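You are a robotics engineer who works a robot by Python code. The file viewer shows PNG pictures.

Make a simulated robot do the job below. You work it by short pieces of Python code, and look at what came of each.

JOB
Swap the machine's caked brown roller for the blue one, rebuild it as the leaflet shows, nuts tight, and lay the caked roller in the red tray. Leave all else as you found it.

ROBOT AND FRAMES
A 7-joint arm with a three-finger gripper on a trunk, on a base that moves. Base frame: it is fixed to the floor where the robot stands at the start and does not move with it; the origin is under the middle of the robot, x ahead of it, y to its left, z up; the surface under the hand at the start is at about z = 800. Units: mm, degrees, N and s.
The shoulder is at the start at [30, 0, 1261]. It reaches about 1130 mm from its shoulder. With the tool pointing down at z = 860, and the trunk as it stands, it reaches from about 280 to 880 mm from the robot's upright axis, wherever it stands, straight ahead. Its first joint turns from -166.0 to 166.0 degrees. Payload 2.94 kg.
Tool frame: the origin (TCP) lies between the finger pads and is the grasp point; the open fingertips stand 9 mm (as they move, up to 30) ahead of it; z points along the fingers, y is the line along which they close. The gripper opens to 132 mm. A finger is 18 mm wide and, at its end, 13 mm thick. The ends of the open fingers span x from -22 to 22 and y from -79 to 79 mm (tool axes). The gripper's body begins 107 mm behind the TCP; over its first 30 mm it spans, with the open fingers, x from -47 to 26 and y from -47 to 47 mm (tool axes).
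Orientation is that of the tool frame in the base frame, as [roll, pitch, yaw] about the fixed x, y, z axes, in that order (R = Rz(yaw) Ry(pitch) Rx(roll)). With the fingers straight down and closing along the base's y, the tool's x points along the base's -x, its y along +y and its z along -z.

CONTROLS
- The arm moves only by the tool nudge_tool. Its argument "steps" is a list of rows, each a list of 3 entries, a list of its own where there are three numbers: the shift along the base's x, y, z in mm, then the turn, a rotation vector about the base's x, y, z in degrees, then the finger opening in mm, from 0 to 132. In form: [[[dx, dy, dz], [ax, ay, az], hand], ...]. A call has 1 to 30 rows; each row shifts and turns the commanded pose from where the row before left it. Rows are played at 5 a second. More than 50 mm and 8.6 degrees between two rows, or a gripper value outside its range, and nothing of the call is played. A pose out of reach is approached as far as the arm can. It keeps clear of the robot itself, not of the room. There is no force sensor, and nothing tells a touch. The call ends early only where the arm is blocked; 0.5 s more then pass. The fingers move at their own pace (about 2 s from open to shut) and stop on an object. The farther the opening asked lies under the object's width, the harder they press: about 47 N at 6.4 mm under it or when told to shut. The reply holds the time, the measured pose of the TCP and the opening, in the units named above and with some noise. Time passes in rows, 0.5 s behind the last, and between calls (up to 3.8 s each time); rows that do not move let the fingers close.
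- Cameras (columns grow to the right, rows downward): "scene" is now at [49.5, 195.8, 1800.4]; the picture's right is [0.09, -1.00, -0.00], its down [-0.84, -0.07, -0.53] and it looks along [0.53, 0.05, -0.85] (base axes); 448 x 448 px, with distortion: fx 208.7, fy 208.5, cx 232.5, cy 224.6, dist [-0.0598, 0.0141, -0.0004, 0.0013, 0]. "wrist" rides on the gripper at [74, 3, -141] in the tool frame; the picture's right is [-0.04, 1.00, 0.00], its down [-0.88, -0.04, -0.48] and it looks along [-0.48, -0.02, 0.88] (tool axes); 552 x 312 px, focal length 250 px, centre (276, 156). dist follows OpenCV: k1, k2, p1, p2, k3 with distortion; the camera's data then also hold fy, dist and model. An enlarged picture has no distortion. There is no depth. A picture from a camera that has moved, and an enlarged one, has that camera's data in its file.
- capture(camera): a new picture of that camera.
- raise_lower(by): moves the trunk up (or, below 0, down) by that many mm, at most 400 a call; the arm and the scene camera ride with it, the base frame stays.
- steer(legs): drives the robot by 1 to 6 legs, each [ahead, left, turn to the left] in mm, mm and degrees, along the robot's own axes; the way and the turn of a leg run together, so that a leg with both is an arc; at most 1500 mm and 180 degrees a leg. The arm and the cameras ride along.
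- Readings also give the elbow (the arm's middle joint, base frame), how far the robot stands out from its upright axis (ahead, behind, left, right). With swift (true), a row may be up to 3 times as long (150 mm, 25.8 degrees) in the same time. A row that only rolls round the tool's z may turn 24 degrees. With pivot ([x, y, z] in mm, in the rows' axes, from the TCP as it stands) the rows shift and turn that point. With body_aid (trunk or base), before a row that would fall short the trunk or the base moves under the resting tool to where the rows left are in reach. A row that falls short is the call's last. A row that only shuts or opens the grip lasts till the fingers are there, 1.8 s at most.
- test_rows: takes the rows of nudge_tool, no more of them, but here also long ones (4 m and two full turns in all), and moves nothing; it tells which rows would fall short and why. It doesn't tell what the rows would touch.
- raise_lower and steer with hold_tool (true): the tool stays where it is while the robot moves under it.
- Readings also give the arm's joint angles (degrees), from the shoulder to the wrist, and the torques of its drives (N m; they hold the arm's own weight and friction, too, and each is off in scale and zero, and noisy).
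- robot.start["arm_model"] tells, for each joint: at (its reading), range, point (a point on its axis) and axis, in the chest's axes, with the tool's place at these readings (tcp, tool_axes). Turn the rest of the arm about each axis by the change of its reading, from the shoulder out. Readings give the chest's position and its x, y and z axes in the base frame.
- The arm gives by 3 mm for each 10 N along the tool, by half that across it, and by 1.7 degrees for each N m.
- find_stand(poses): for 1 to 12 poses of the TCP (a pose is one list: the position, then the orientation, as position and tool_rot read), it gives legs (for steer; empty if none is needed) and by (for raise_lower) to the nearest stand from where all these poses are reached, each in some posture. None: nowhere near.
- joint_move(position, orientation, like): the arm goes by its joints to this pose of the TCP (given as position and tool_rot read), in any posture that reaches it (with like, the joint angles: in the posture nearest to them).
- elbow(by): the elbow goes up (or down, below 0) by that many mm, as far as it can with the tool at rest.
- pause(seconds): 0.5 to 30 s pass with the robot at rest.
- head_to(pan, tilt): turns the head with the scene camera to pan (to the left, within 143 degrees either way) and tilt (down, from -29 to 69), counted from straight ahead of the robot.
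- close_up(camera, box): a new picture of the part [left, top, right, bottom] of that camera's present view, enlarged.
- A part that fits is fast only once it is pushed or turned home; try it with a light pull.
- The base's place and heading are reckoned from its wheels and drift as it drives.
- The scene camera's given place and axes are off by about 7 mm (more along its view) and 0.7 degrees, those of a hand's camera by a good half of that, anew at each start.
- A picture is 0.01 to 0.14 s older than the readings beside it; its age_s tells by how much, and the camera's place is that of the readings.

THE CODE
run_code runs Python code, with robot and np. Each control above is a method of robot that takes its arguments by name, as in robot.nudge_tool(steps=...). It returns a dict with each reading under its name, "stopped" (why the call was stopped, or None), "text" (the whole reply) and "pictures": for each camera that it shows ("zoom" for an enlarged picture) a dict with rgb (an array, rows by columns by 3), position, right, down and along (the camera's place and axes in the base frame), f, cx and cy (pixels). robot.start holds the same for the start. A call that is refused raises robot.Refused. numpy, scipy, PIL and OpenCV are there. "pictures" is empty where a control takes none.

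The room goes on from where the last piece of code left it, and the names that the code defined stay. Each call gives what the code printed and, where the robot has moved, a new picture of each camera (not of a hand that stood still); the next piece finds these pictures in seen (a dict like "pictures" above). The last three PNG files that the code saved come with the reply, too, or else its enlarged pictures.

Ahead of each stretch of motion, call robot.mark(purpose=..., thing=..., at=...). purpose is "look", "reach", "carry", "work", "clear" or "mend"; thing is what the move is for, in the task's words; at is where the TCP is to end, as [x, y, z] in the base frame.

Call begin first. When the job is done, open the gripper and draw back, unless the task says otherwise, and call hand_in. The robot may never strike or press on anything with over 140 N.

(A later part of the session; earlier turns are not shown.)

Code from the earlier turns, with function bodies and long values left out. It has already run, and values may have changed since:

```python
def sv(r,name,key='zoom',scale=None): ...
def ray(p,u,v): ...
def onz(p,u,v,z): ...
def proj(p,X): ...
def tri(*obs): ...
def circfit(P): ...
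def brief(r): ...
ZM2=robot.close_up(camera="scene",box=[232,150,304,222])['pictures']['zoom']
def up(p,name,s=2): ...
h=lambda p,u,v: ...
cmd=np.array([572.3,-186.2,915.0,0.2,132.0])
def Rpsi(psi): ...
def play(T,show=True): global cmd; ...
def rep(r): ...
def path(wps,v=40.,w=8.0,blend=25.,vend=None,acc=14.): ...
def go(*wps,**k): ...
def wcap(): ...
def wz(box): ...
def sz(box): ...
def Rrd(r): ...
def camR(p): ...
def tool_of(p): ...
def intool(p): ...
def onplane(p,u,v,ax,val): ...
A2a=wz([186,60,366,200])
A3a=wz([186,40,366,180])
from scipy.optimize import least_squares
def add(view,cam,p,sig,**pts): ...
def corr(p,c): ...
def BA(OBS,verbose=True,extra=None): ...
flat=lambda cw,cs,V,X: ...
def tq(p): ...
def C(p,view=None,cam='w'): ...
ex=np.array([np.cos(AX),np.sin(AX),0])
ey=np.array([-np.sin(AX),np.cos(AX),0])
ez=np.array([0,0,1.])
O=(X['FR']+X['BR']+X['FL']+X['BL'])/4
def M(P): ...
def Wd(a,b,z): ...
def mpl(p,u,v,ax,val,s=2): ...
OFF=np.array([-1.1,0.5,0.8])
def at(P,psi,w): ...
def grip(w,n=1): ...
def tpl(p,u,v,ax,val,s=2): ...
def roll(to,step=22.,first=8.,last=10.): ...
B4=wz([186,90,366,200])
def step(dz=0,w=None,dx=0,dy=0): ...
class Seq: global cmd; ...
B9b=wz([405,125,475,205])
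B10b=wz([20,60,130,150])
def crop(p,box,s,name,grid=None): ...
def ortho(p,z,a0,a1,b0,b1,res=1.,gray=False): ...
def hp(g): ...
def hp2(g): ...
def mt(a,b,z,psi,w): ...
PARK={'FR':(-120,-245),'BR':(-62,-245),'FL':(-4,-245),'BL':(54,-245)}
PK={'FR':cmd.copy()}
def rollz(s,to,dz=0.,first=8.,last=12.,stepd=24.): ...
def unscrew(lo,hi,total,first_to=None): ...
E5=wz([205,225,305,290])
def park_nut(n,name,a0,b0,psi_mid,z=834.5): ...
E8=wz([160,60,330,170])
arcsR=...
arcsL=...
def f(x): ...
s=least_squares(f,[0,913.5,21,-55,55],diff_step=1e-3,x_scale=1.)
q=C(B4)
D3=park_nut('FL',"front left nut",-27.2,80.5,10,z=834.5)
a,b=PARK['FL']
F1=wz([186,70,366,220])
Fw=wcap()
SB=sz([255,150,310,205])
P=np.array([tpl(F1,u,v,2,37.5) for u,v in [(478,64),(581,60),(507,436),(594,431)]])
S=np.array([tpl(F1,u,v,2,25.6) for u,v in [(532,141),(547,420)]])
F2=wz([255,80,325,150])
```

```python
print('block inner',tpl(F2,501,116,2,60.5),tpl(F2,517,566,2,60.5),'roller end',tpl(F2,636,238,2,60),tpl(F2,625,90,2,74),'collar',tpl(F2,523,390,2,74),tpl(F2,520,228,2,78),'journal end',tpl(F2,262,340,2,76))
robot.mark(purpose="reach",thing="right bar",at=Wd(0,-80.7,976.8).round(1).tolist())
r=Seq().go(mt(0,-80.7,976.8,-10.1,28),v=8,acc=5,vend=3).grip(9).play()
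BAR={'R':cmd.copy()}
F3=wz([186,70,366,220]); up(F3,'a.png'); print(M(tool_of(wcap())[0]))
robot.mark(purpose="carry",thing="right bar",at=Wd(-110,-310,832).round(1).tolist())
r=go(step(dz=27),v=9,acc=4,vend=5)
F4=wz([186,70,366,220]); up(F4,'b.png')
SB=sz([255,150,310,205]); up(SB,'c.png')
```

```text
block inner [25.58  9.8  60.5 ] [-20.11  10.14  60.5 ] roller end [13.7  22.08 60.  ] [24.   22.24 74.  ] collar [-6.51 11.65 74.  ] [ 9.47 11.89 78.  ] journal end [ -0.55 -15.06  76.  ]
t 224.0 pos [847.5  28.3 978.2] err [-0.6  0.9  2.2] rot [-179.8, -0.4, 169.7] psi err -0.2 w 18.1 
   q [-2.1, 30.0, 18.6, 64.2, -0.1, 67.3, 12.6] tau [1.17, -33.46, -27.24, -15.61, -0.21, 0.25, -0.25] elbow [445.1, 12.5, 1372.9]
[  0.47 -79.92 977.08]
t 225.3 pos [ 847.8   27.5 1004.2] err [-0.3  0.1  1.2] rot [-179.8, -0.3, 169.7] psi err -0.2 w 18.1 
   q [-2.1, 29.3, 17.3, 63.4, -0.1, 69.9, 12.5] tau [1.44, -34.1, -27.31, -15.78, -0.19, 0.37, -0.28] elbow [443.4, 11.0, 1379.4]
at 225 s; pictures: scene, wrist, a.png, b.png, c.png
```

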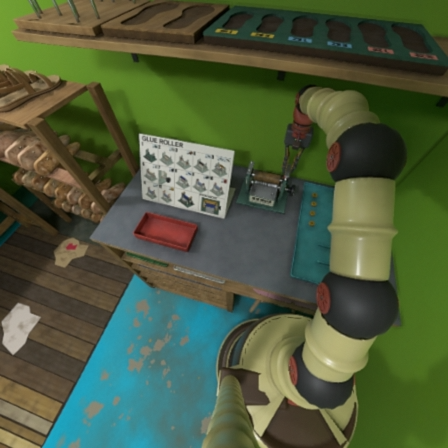

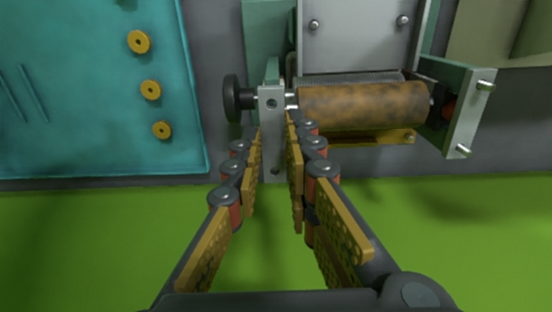

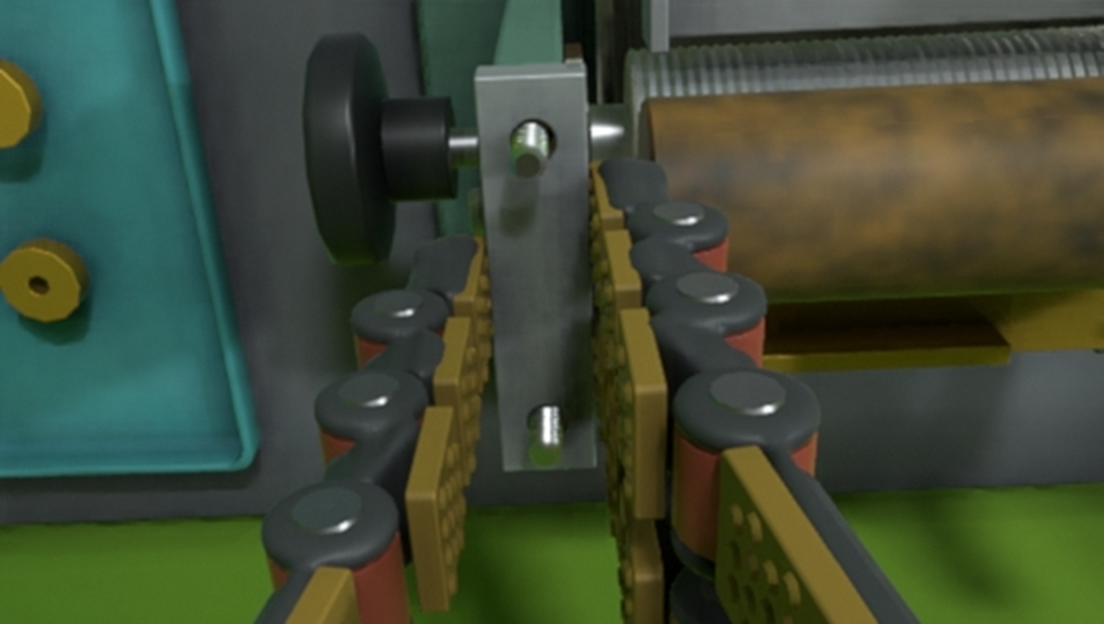

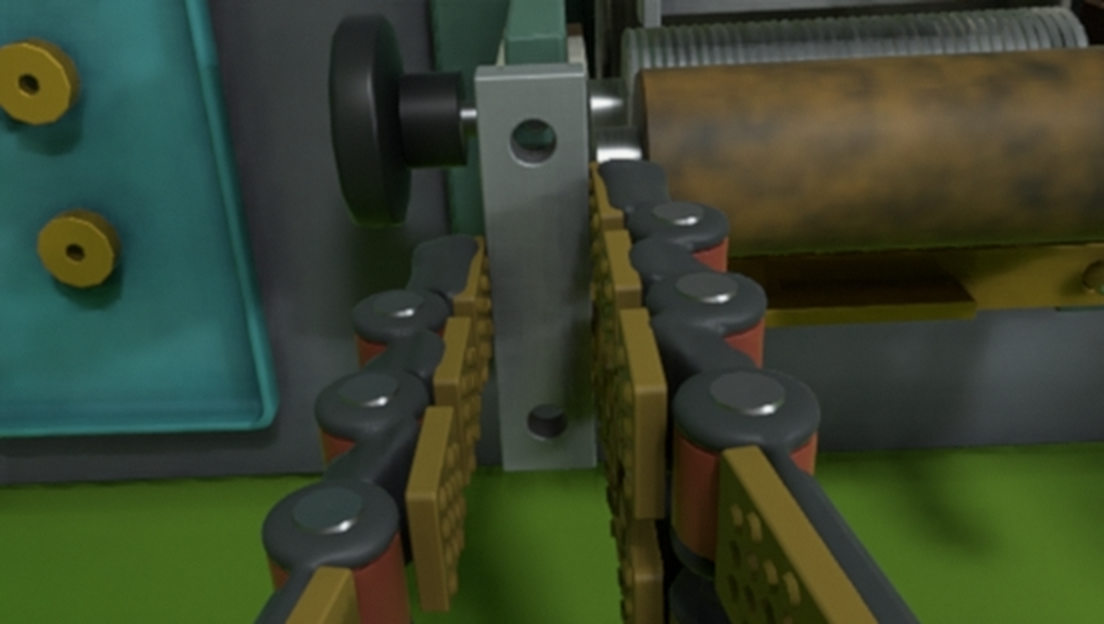

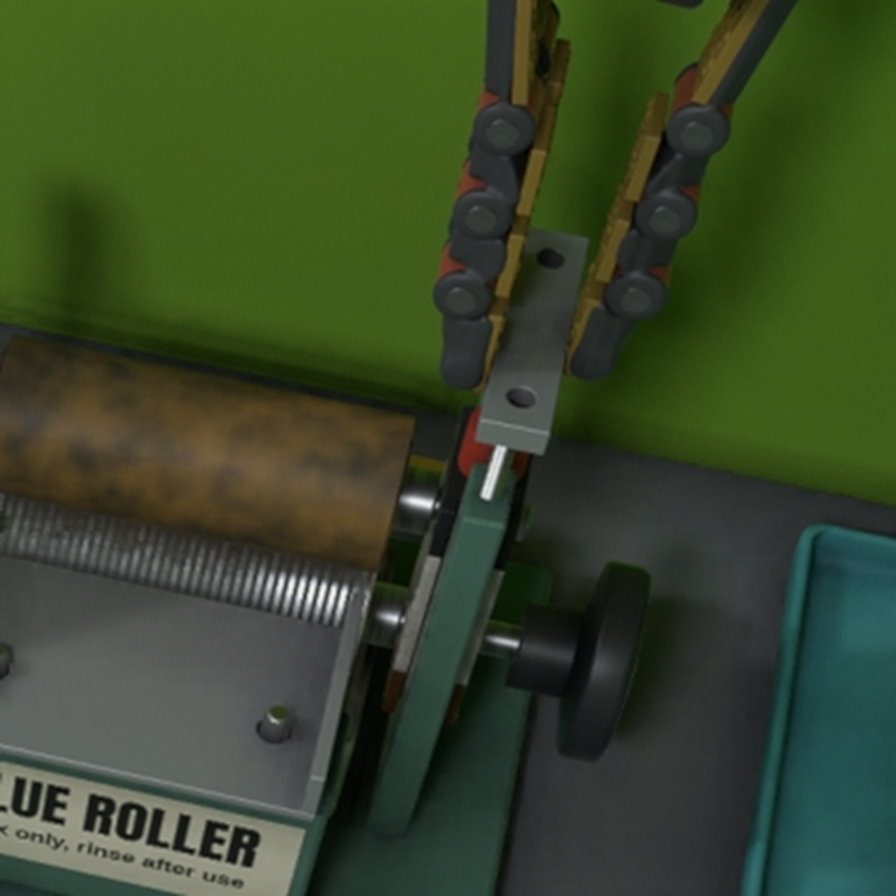

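```python
PARK.update(barR=(-105,-312),barL=(-12,-312),bufR=(62,-312),bufL=(62,-372),blkR=(-105,-372),blkL=(-35,-372))
a,b=PARK['barR']
r=go(mt(-15,-110,1022,-10.1,9),mt(a+15,b+50,990,-10.1,9),mt(a,b,875,-10.1,9),mt(a,b,832,-10.1,9),blend=[15,70,20],vend=3,acc=10)
PK['barR']=cmd.copy()
G1=wz([186,70,366,220]); up(G1,'a.png'); print(M(tool_of(wcap())[0]))
SB=sz([295,185,355,245]); up(SB,'b.png')
```

```text
t 229.0 pos [ 704.8 -182.7  833.5] err [ 0.6 -0.8  2.3] rot [-179.8, -0.4, 169.8] psi err -0.1 w 18.1 
   q [17.9, 19.6, 32.4, 84.6, -0.3, 43.4, -7.3] tau [0.43, -27.61, -23.99, -12.42, -0.06, -0.04, -0.24] elbow [402.2, -85.5, 1376.4]
[-103.84 -311.94  832.4 ]
at 229 s; pictures: scene, wrist, a.png, b.png
```

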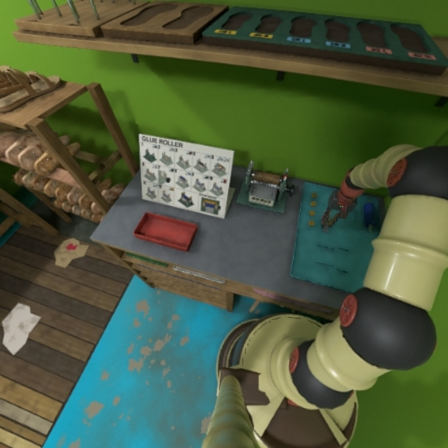

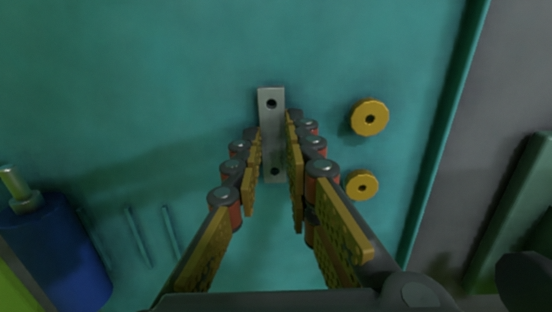

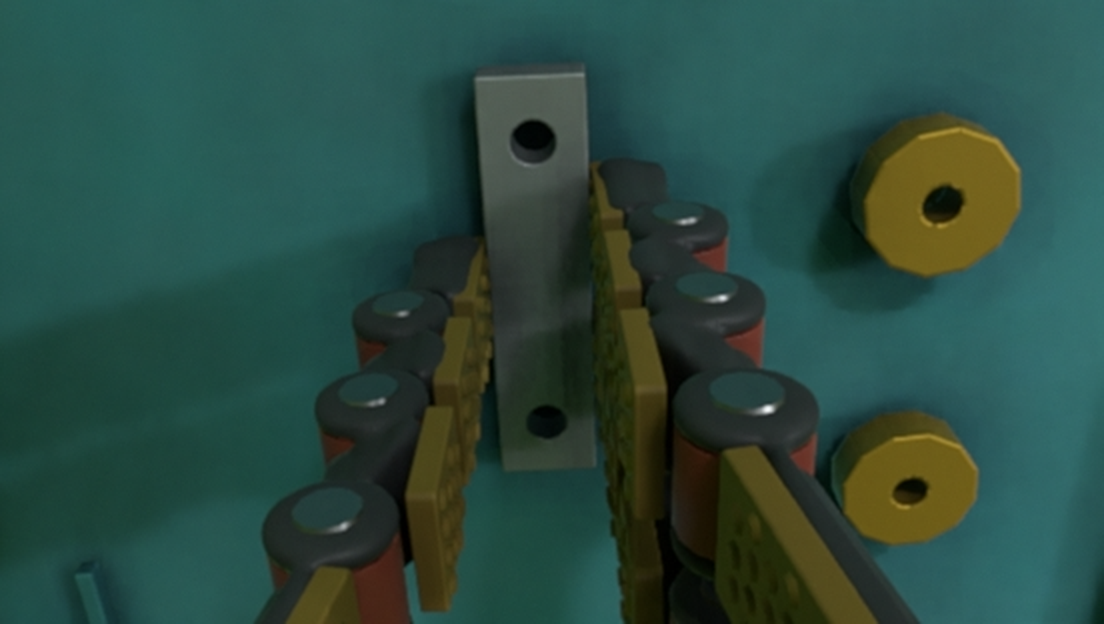

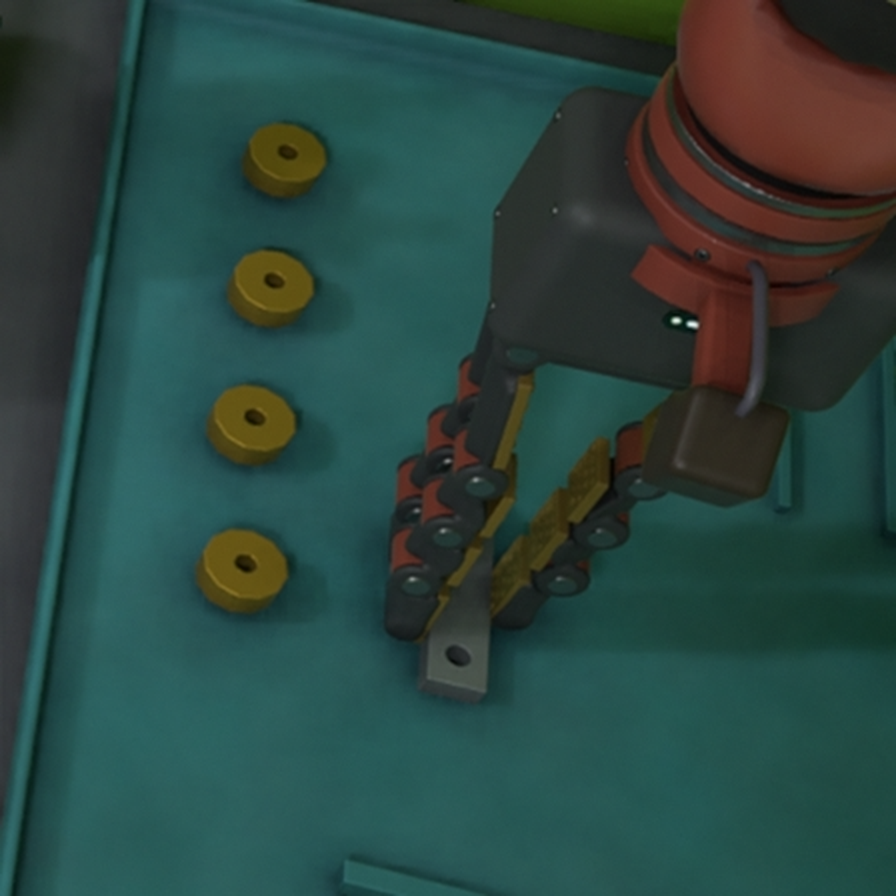

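```python
a,b=PARK['barR']
robot.mark(purpose="clear",thing="right bar",at=Wd(a,b,900).round(1).tolist())
grip(30)
G2=wz([186,70,366,220]); up(G2,'a.png'); PKpic={'barR':G2}
robot.mark(purpose="reach",thing="left bar",at=Wd(0,80.5,977).round(1).tolist())
r=go(mt(a,b,900,-10.1,30),mt(-70,-210,1022,-10.1,30),mt(-0.5,80.3,1022,-10.1,30),mt(-0.5,80.3,990,-10.1,30),blend=[40,70,20],vend=3,acc=10)
F1=wz([186,70,366,220]); up(F1,'b.png'); Fw=wcap(); print(M(tool_of(Fw)[0]))
F2=wz([215,80,305,150]); up(F2,'c.png')
```

```text
t 230.0 pos [ 704.7 -182.8  833.6] err [ 0.5 -0.9  2.4] rot [180.0, -0.1, 169.8] psi err -0.1 w 29.9 
   q [18.0, 19.4, 32.5, 84.8, 0.1, 43.0, -7.7] tau [0.1, -26.93, -23.5, -11.99, -0.14, 0.27, -0.25] elbow [403.8, -86.6, 1377.3]
t 234.6 pos [874.6 187.1 990.1] err [-1.3  1.1  0.9] rot [-179.9, -0.2, 169.8] psi err -0.1 w 30.7 
   q [-14.1, 38.8, 13.8, 53.5, 0.0, 73.6, 24.4] tau [0.72, -36.5, -27.84, -15.73, -0.17, 0.21, -0.22] elbow [470.9, 83.3, 1337.5]
[ -2.05  80.35 991.85]
at 235 s; pictures: scene, wrist, a.png, b.png, c.png
```

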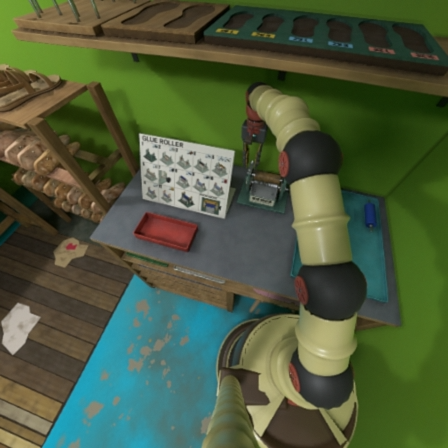

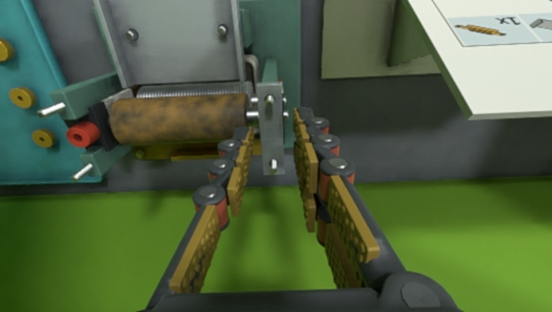

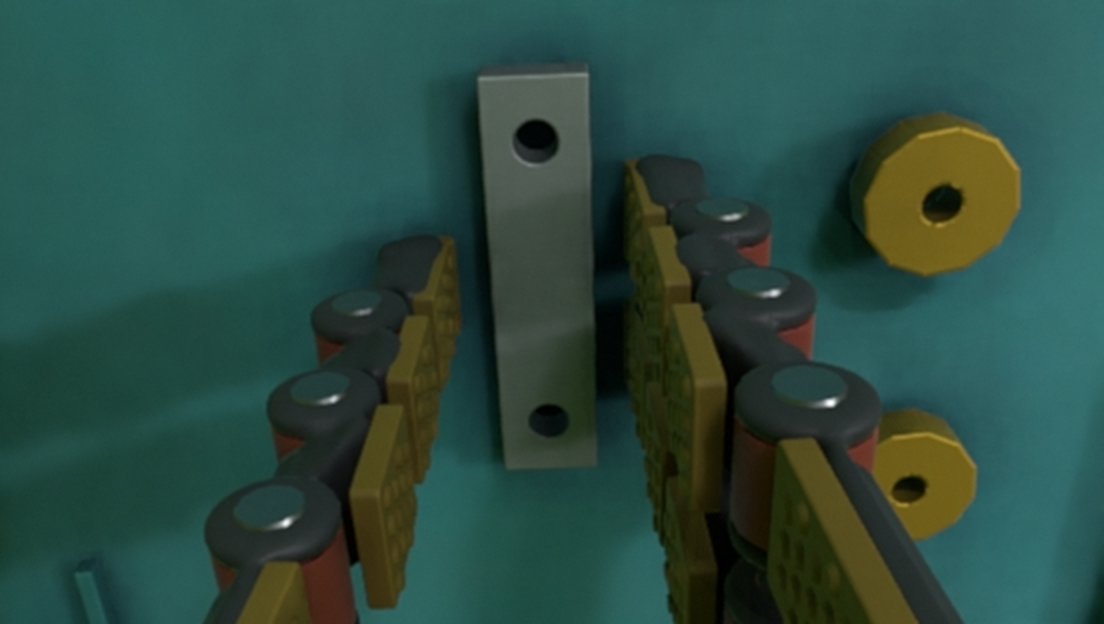

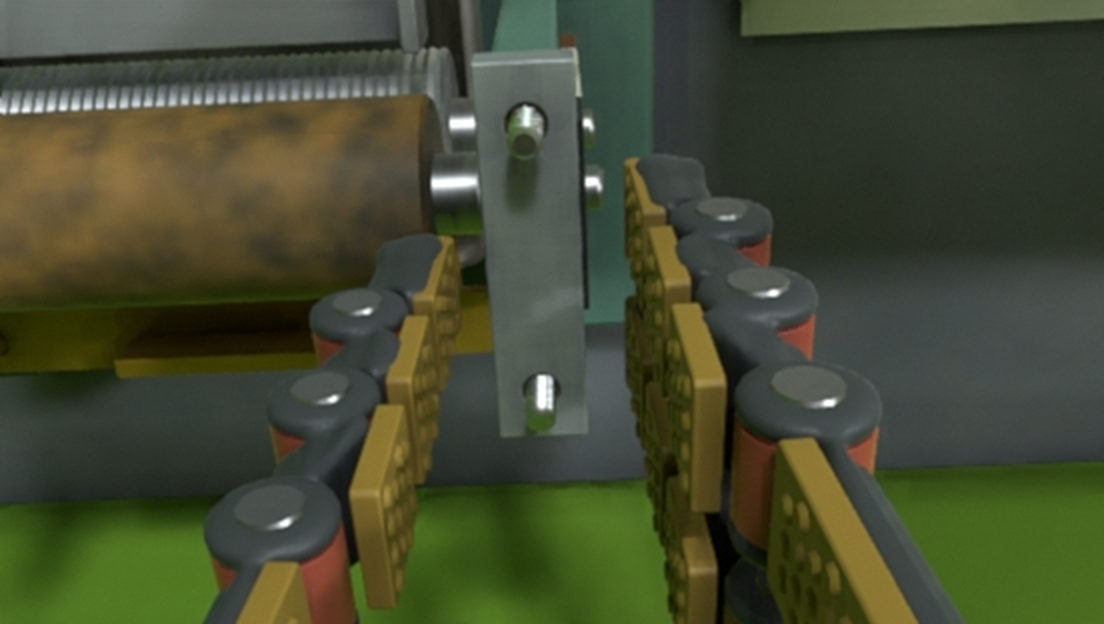

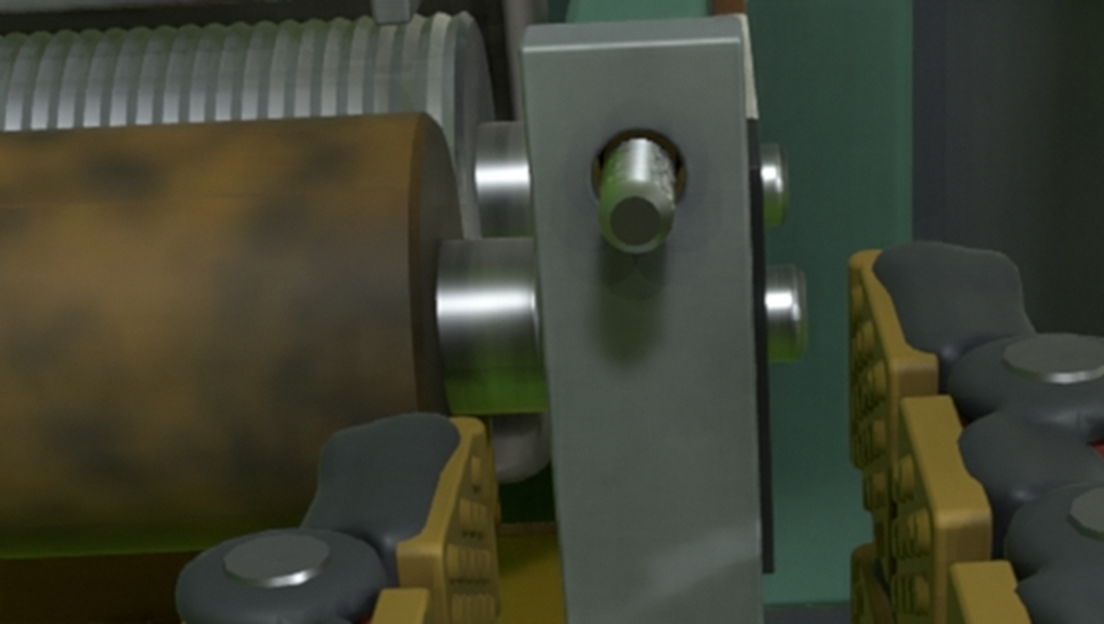

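```python
F5=wz([30,90,130,185]); up(F5,'c.png')
S=np.array([tpl(F1,u,v,2,26) for u,v in [(525,145),(540,422)]]);print(S,S.mean(0),np.degrees(np.arctan2(*(S[0]-S[1])[[1,0]])))
print('roller end',tpl(F2,409,250,2,58),'block outer',tpl(F2,773,570,2,61),'journal',tpl(F2,806,310,2,77))
def shift_m(da=0,db=0,dz=0,w=None,dpsi=0):
    c=cmd.copy();c[:3]+=da*ex+db*ey+dz*ez;c[3]+=dpsi
    if w is not None:c[4]=w
    return c
m=S.mean(0)
robot.mark(purpose="reach",thing="left bar",at=Wd(0,80,977).round(1).tolist())
r=Seq().go(shift_m(-m[0],m[1],-13.6,w=27),v=8,acc=5,vend=3).grip(9).play()
BAR['L']=cmd.copy()
F3L=wz([186,70,366,220]); up(F3L,'a.png'); print(M(tool_of(wcap())[0]))
robot.mark(purpose="carry",thing="left bar",at=Wd(*PARK['barL'],832).round(1).tolist())
r=go(step(dz=27),v=9,acc=4,vend=5)
F4L=wz([186,70,366,220]); up(F4L,'b.png')
```

```text
[[ 26.99  -1.63  26.  ]
 [-27.4   -1.83  26.  ]] [-0.2  -1.73 26.  ] 0.2090036774105234
roller end [ 15.29 -23.93  58.  ] block outer [-20.76   8.99  61.  ] journal [ 1.02 13.57 77.  ]
t 236.3 pos [875.3 184.4 976.7] err [-0.5  0.2  1.1] rot [-179.8, -0.2, 169.7] psi err -0.2 w 18.1 
   q [-13.9, 39.0, 14.5, 54.0, 0.0, 72.4, 24.2] tau [1.6, -37.1, -27.66, -15.33, -0.56, 0.5, -0.19] elbow [476.8, 84.2, 1335.6]
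[  0.32  78.9  974.75]
t 237.8 pos [ 875.9  184.3 1003.7] err [0.1 0.1 1.1] rot [-179.8, -0.2, 169.7] psi err -0.2 w 18.1 
   q [-14.0, 38.7, 13.1, 52.9, -0.1, 75.2, 24.3] tau [0.79, -36.83, -28.42, -16.61, -0.21, 0.33, -0.19] elbow [471.1, 80.6, 1340.1]
at 238 s; pictures: scene, wrist, c.png, a.png, b.png
```

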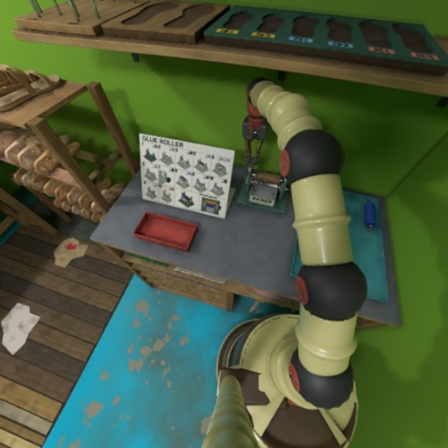

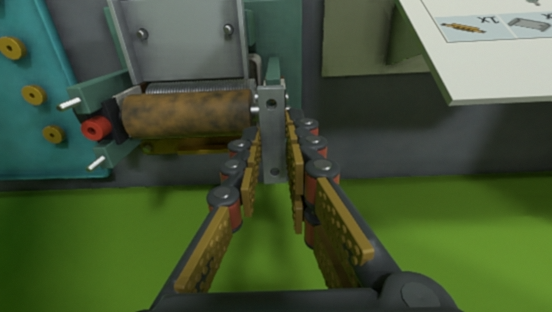

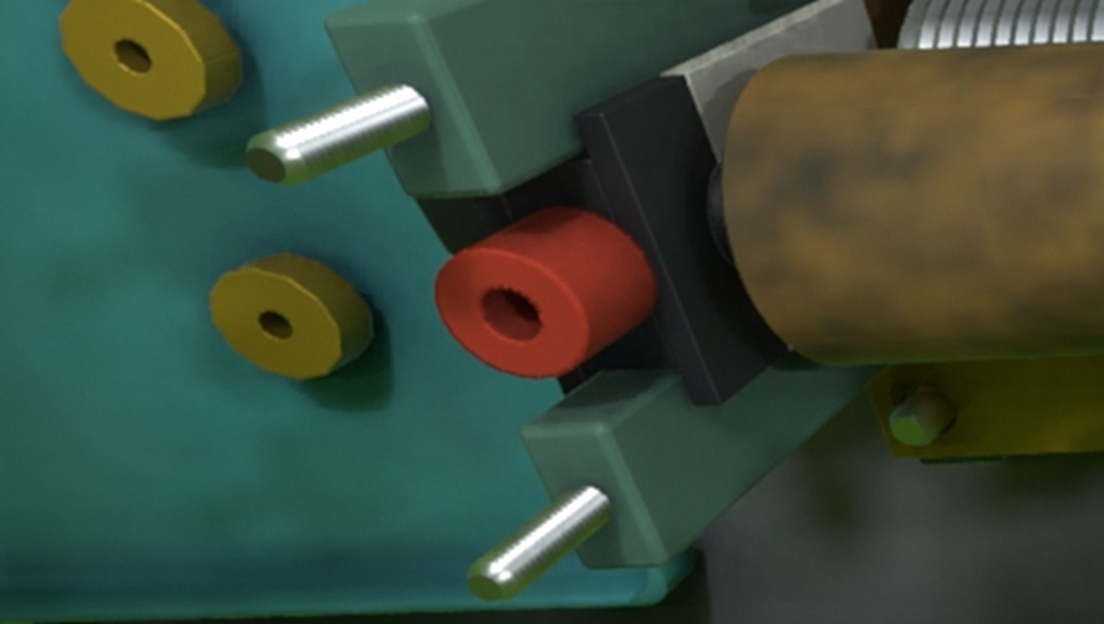

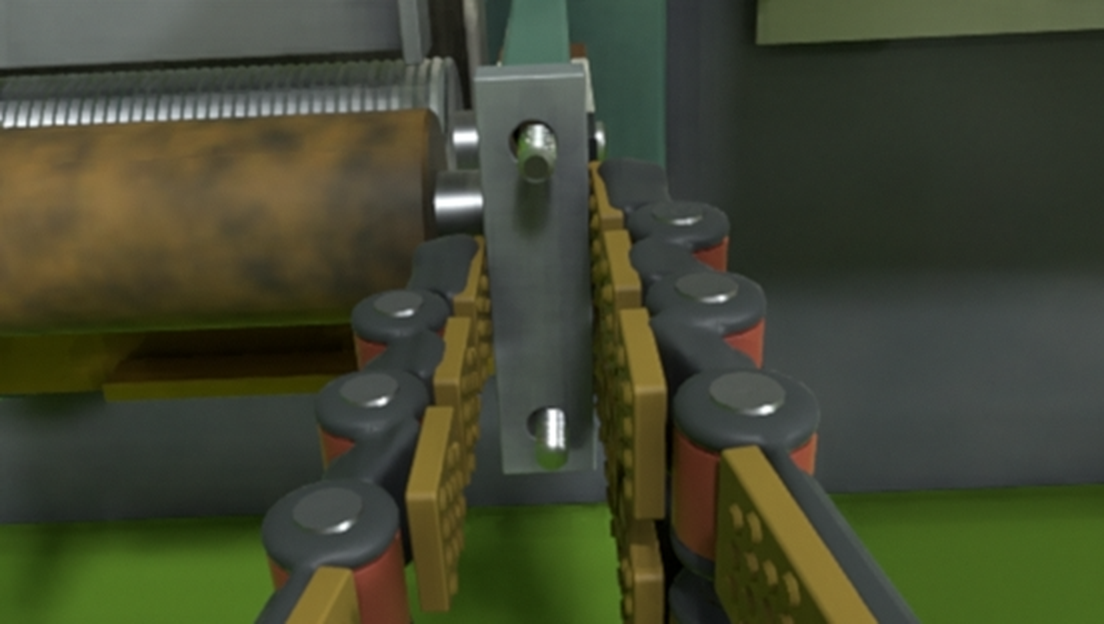

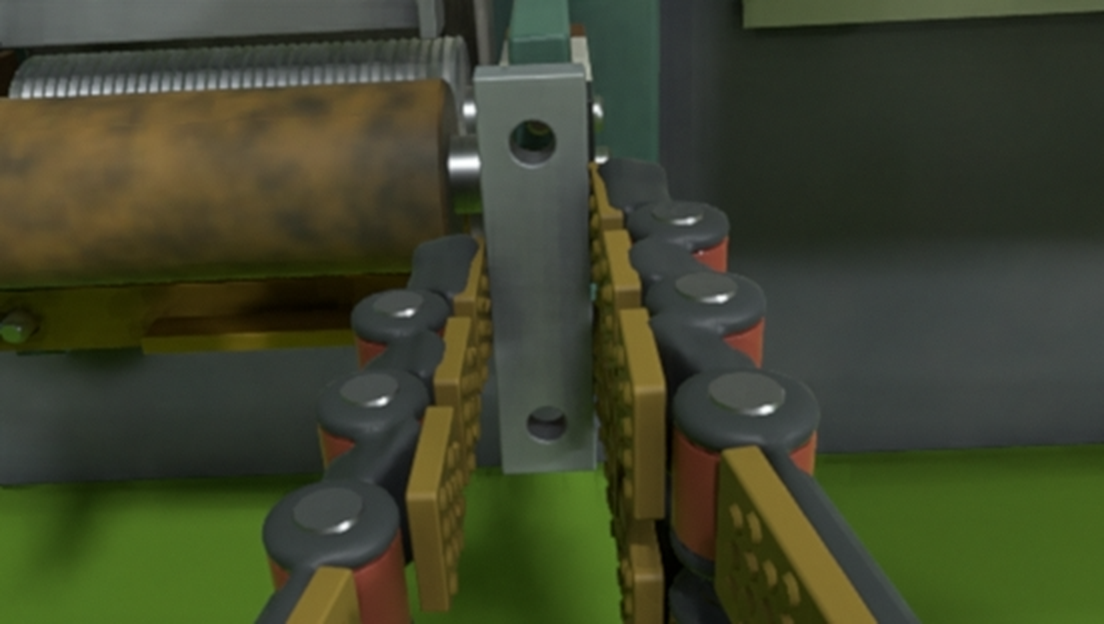

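```python
a,b=PARK['barL']
r=go(mt(0,60,1022,-10.1,9),mt(a,-230,1018,-10.1,9),mt(a,b,880,-10.1,9),mt(a,b,831.2,-10.1,9),blend=[15,70,20],vend=3,acc=10)
PK['barL']=cmd.copy(); print(M(tool_of(wcap())[0]))
robot.mark(purpose="clear",thing="left bar",at=Wd(a,b,900).round(1).tolist())
grip(30)
G2=wz([186,70,366,220]); up(G2,'a.png'); PKpic['barL']=G2
robot.mark(purpose="reach",thing="right red buffer",at=Wd(0,-80.5,966).round(1).tolist())
r=go(mt(a,b,900,-10.1,30),mt(-5,-210,1018,-10.1,30),mt(0,-80.7,1018,-10.1,30),mt(0,-80.7,983,-10.1,30),blend=[40,60,20],vend=3,acc=10)
F1=wz([216,85,336,185]); up(F1,'b.png'); Fw=wcap(); print(M(tool_of(Fw)[0]))
F6=wz([420,80,530,180]); up(F6,'c.png')
```

```text
t 241.3 pos [ 793.4 -201.4  833.9] err [-2.4 -3.2  3.5] rot [-179.9, -0.2, 169.7] psi err -0.2 w 18.1 
   q [17.2, 32.1, 26.6, 70.0, -0.1, 51.1, -6.8] tau [-0.43, -31.54, -26.07, -14.04, -0.01, -0.24, -0.16] elbow [457.4, -98.9, 1332.6]
[ -12.05 -314.96  833.86]
t 246.6 pos [ 793.7 -201.3  832.9] err [-2.1 -3.1  2.5] rot [-179.9, -0.1, 169.7] psi err -0.2 w 30.1 
   q [17.2, 32.2, 26.5, 69.9, -0.1, 51.1, -6.8] tau [0.56, -29.7, -23.95, -12.86, -0.03, -0.02, -0.26] elbow [458.7, -98.8, 1330.0]
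t 249.7 pos [846.9  28.4 983.9] err [-1.2  1.   1.7] rot [-179.8, -0.3, 169.7] psi err -0.2 w 30.1 
   q [-2.1, 29.4, 18.5, 64.3, -0.1, 67.7, 12.5] tau [1.47, -33.84, -27.4, -15.74, -0.13, 0.21, -0.29] elbow [443.0, 12.7, 1374.5]
[ -0.48 -79.7  984.3 ]
at 250 s; pictures: scene, wrist, a.png, b.png, c.png
```

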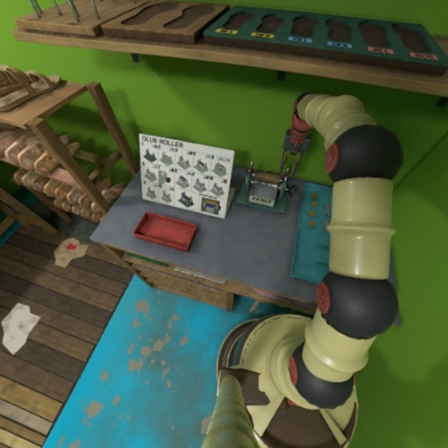

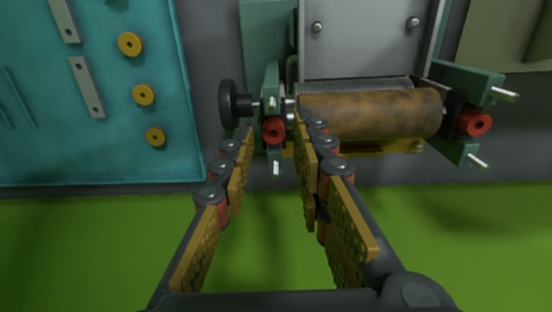

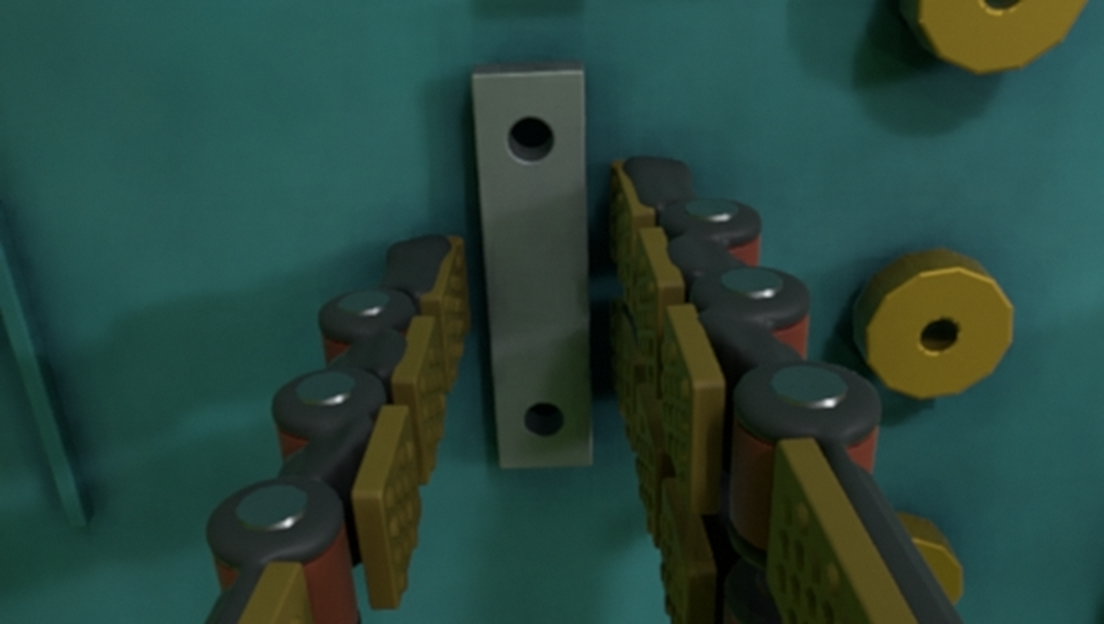

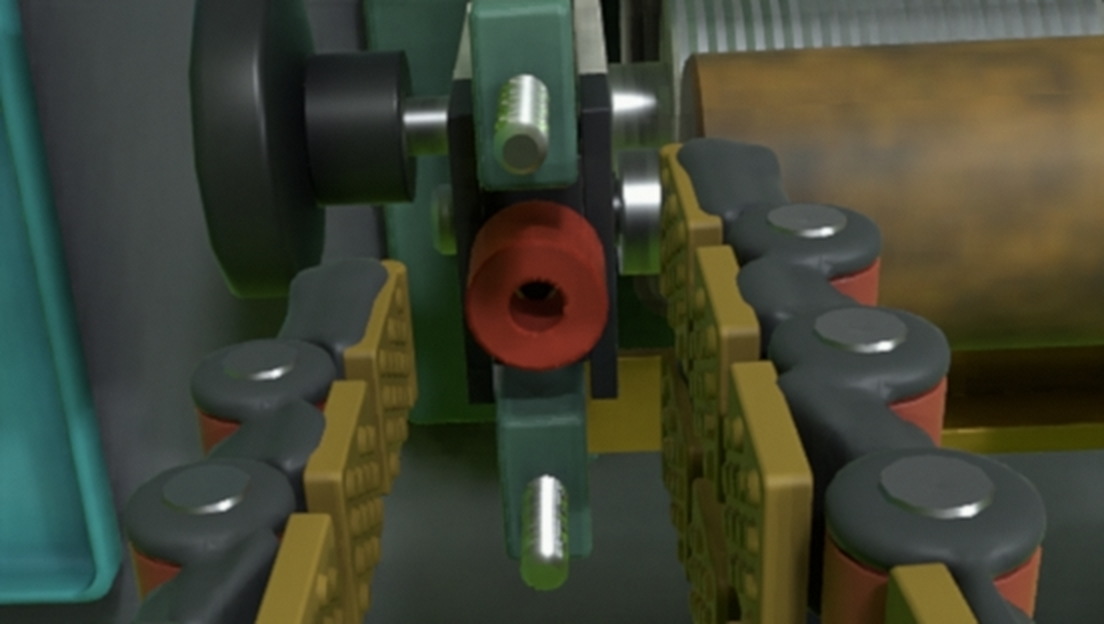

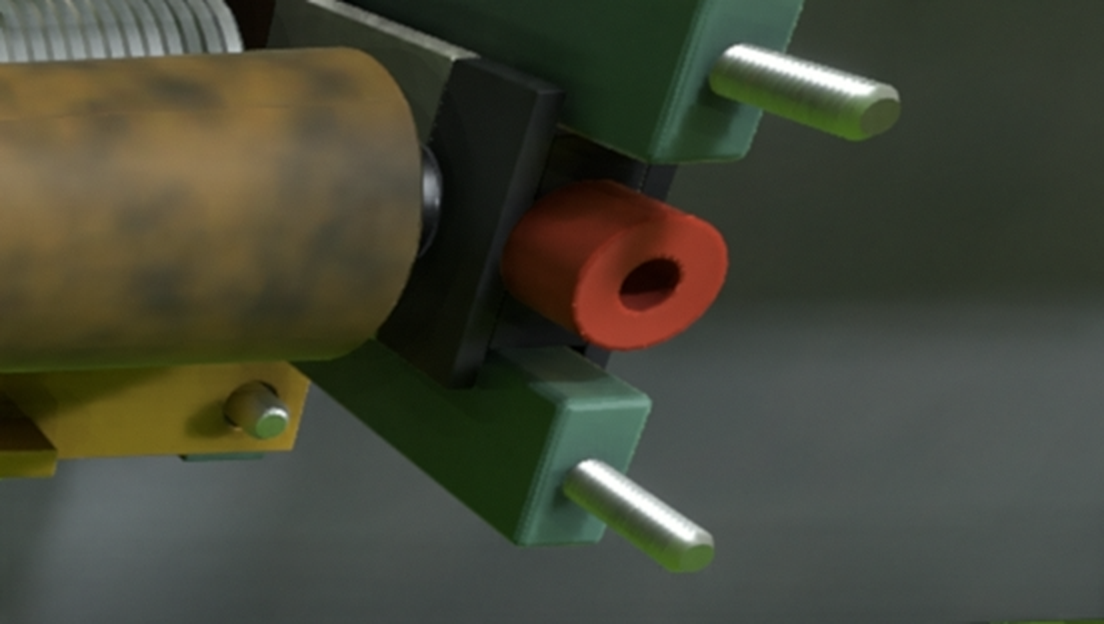

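```python
S=np.array([tpl(F1,u,v,2,19.4) for u,v in [(522,152),(545,574)]]);print('studs',S,S.mean(0),np.linalg.norm(S[0]-S[1]))
print('buf',tpl(F1,538,306,2,39.3),tpl(F1,467,300,2,39.3),tpl(F1,609,300,2,39.3))
print('block',[tpl(F1,u,v,2,54) for u,v in [(447,116),(471,114),(582,110),(611,108),(469,403),(493,402),(592,398),(618,397)]])
print('post',[tpl(F1,u,v,2,38.4) for u,v in [(479,188),(578,184),(499,425),(586,422)]])
print('roller end',tpl(F1,704,136,2,55),'collar',tpl(F1,622,270,2,68))
m=tpl(F1,538,306,2,39.3)
robot.mark(purpose="reach",thing="right red buffer",at=Wd(0,-80.5,966).round(1).tolist())
r=Seq().go(shift_m(-m[0],m[1]-0.3,-17.8,w=26),v=8,acc=5,vend=3).grip(9).play()
BUF={'R':cmd.copy()}
H1=wz([216,85,336,185]); up(H1,'a.png'); print(M(tool_of(wcap())[0]))
robot.mark(purpose="carry",thing="right red buffer",at=Wd(*PARK['bufR'],838).round(1).tolist())
r=go(step(dz=22),v=9,acc=4,vend=5)
H2=wz([216,85,336,185]); up(H2,'b.png')
SB=sz([262,157,302,197]); up(SB,'c.png')
```

```text
studs [[ 25.86  -0.42  19.4 ]
 [-28.41  -0.45  19.4 ]] [-1.28 -0.44 19.4 ] 54.267372374169234
buf [-0.96 -0.03 39.3 ] [ 0.28 -8.97 39.3 ] [-0.56  8.98 39.3 ]
block [array([ 19.71, -10.8 ,  54.  ]), array([19.84, -7.69, 54.  ]), array([19.71,  6.6 , 54.  ]), array([19.8 , 10.33, 54.  ]), array([-21.92, -10.85,  54.  ]), array([-21.92,  -7.45,  54.  ]), array([-21.94,   6.57,  54.  ]), array([-21.96,  10.25,  54.  ])]
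post [array([15.33, -6.41, 38.4 ]), array([15.29,  5.6 , 38.4 ]), array([-17.33,  -5.95,  38.4 ]), array([-17.43,   5.48,  38.4 ])]
roller end [15.22 22.38 55.  ] collar [-8.49 11.75 68.  ]
t 251.9 pos [847.9  26.5 966.2] err [-1.1 -0.4  1.8] rot [-179.7, 0.0, 169.9] psi err 0.0 w 16.7 
   q [-2.1, 29.9, 19.4, 64.8, -0.2, 65.6, 12.5] tau [1.05, -33.4, -26.99, -15.38, -0.24, 0.23, -0.22] elbow [448.9, 11.2, 1368.4]
[ -0.56 -80.06 966.44]
t 253.2 pos [848.5  25.9 988. ] err [-0.5 -1.   1.6] rot [-179.8, 0.0, 169.9] psi err 0.0 w 16.7 
   q [-2.0, 29.4, 18.3, 64.1, -0.2, 67.9, 12.4] tau [0.81, -33.15, -26.79, -15.65, -0.24, 0.17, -0.23] elbow [445.2, 11.2, 1378.9]
at 253 s; pictures: scene, wrist, a.png, b.png, c.png
```

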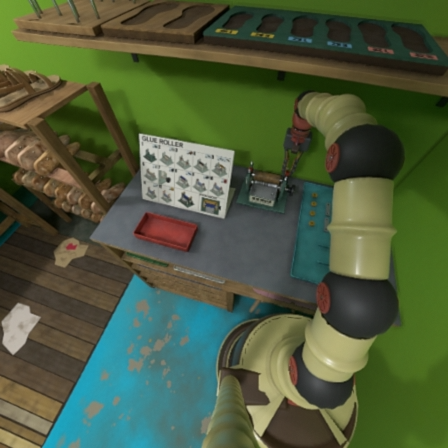

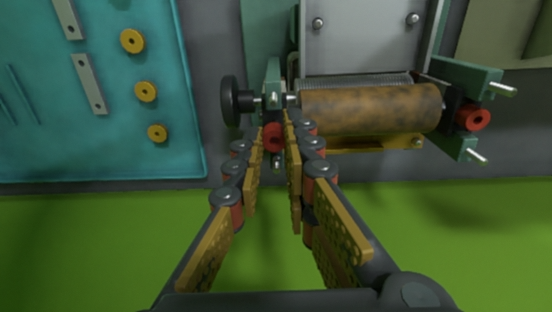

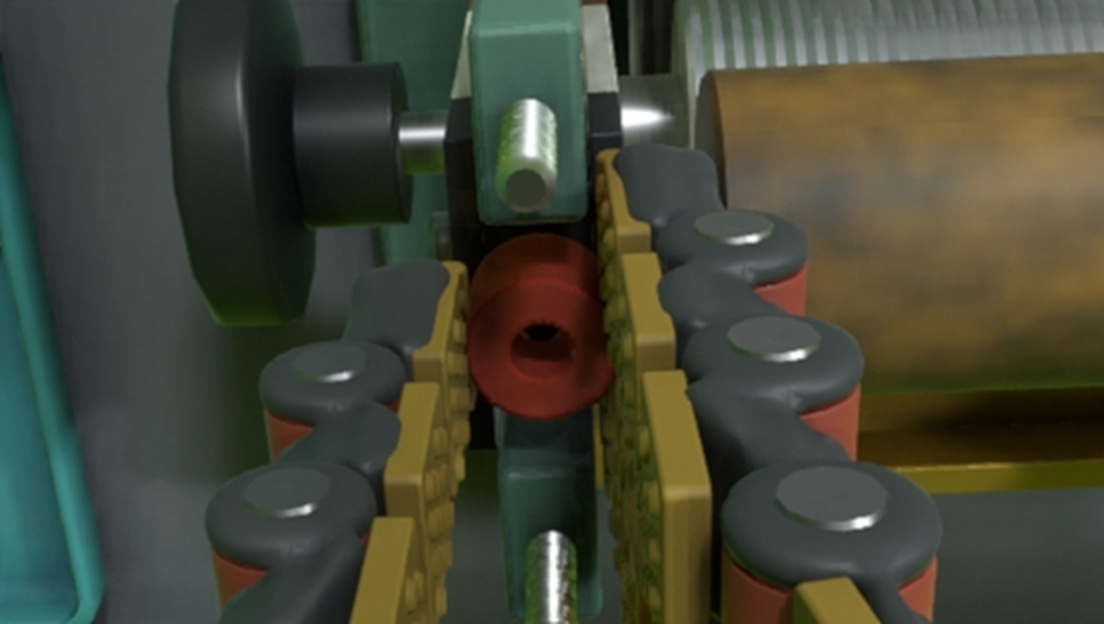

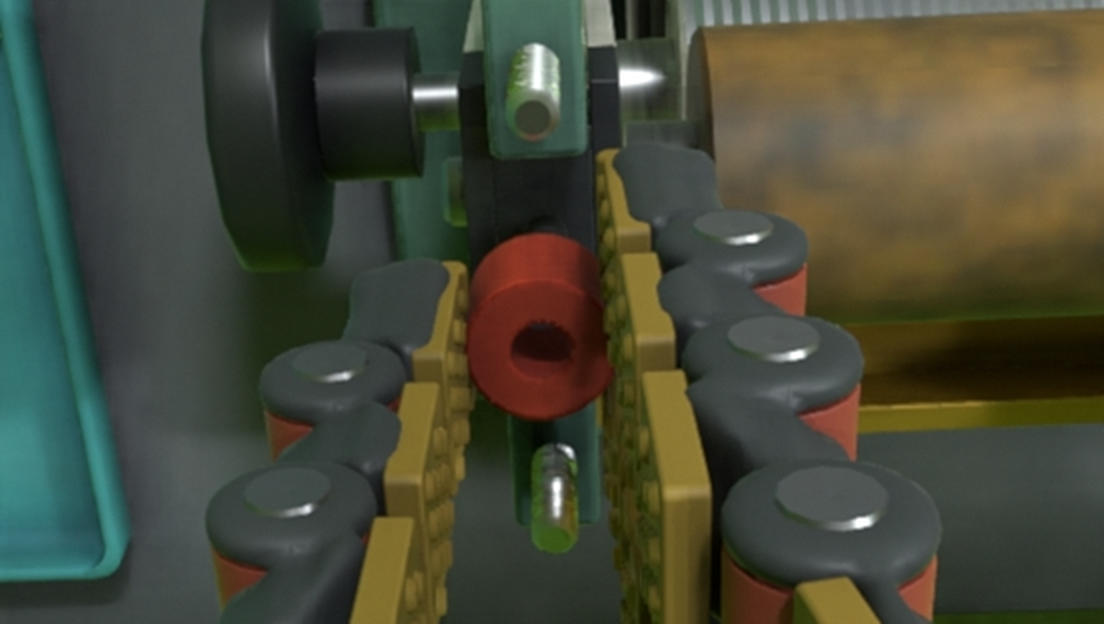

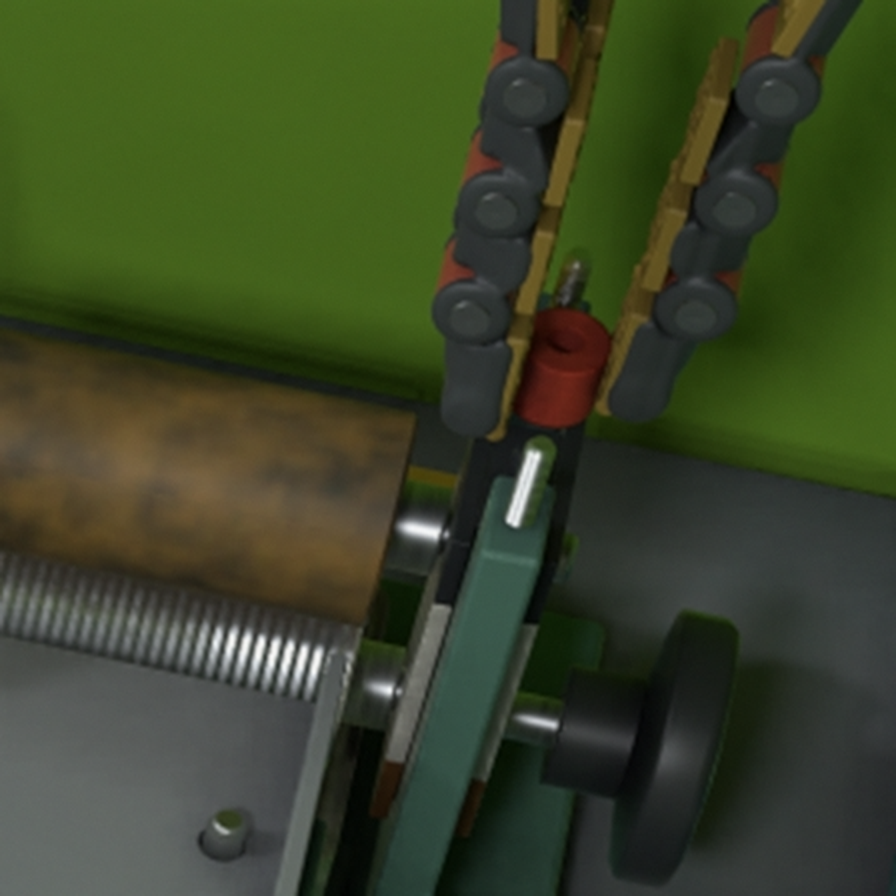

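```python
def to_mat(n,z,w,psi=-10.1,via=None):
    a,b=PARK[n];m=M(cmd[:3]+OFF)
    wps=[mt(m[0],m[1],1022,psi,w),mt(m[0]+(a-m[0])*.6,-225,1018,psi,w),mt(a,b,915,psi,w),mt(a,b,z+8,psi,w)]
    r=Seq().go(*wps,blend=[12,70,35],vend=5,acc=9).go(mt(a,b,z,psi,w),v=3,acc=3,vend=2).play()
    PK[n]=cmd.copy(); print('at',M(tool_of(wcap())[0]))
def from_mat(n,a1,b1,z1,w,psi=-10.1,psi0=-10.1,w0=None,**k):
    a,b=PARK[n];w0=w if w0 is None else w0
    return go(mt(a,b,900,psi0,w0),mt(a1+(a-a1)*.6,-215,1020,(psi+psi0)/2 if b1<0 else psi0+(psi-psi0)*.3,w),mt(a1,b1,1022,psi,w),mt(a1,b1,z1,psi,w),blend=[40,60,20],vend=3,acc=9,**k)
to_mat('bufR',838.5,9)
robot.mark(purpose="clear",thing="right red buffer",at=Wd(*PARK['bufR'],900).round(1).tolist())
grip(30)
G2=wz([216,85,336,185]); up(G2,'a.png'); PKpic['bufR']=G2
robot.mark(purpose="reach",thing="left red buffer",at=Wd(0,80.5,966).round(1).tolist())
r=from_mat('bufR',0,79.5,983,30)
F1=wz([216,85,336,185]); up(F1,'b.png'); Fw=wcap(); print(M(tool_of(Fw)[0]))
F7=wz([30,90,130,185]); up(F7,'c.png')
```

```text
t 257.6 pos [ 869.  -211.5  839.2] err [ 0.4 -0.3  1.5] rot [180.0, -0.1, 169.8] psi err -0.1 w 16.7 
   q [16.4, 43.8, 20.1, 56.3, 0.1, 59.6, -6.1] tau [0.86, -37.87, -27.86, -14.98, -0.26, 0.22, -0.25] elbow [499.2, -101.8, 1284.2]
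at [  61.23 -311.51  839.63]
t 258.4 pos [ 869.  -211.1  839.3] err [0.4 0.1 1.6] rot [179.9, -0.2, 169.8] psi err -0.1 w 29.2 
   q [16.4, 43.8, 20.1, 56.2, 0.1, 59.7, -6.1] tau [1.12, -37.56, -27.86, -14.78, -0.18, 0.24, -0.23] elbow [499.2, -101.8, 1284.2]
t 263.0 pos [875.9 184.2 983.5] err [-0.3 -0.9  1.3] rot [180.0, -0.1, 169.8] psi err -0.1 w 29.6 
   q [-13.9, 38.8, 14.2, 53.9, 0.1, 72.9, 24.3] tau [1.03, -35.99, -27.78, -15.89, -0.11, 0.26, -0.28] elbow [472.9, 81.9, 1333.9]
[  0.68  80.39 982.43]
at 263 s; pictures: scene, wrist, a.png, b.png, c.png
```

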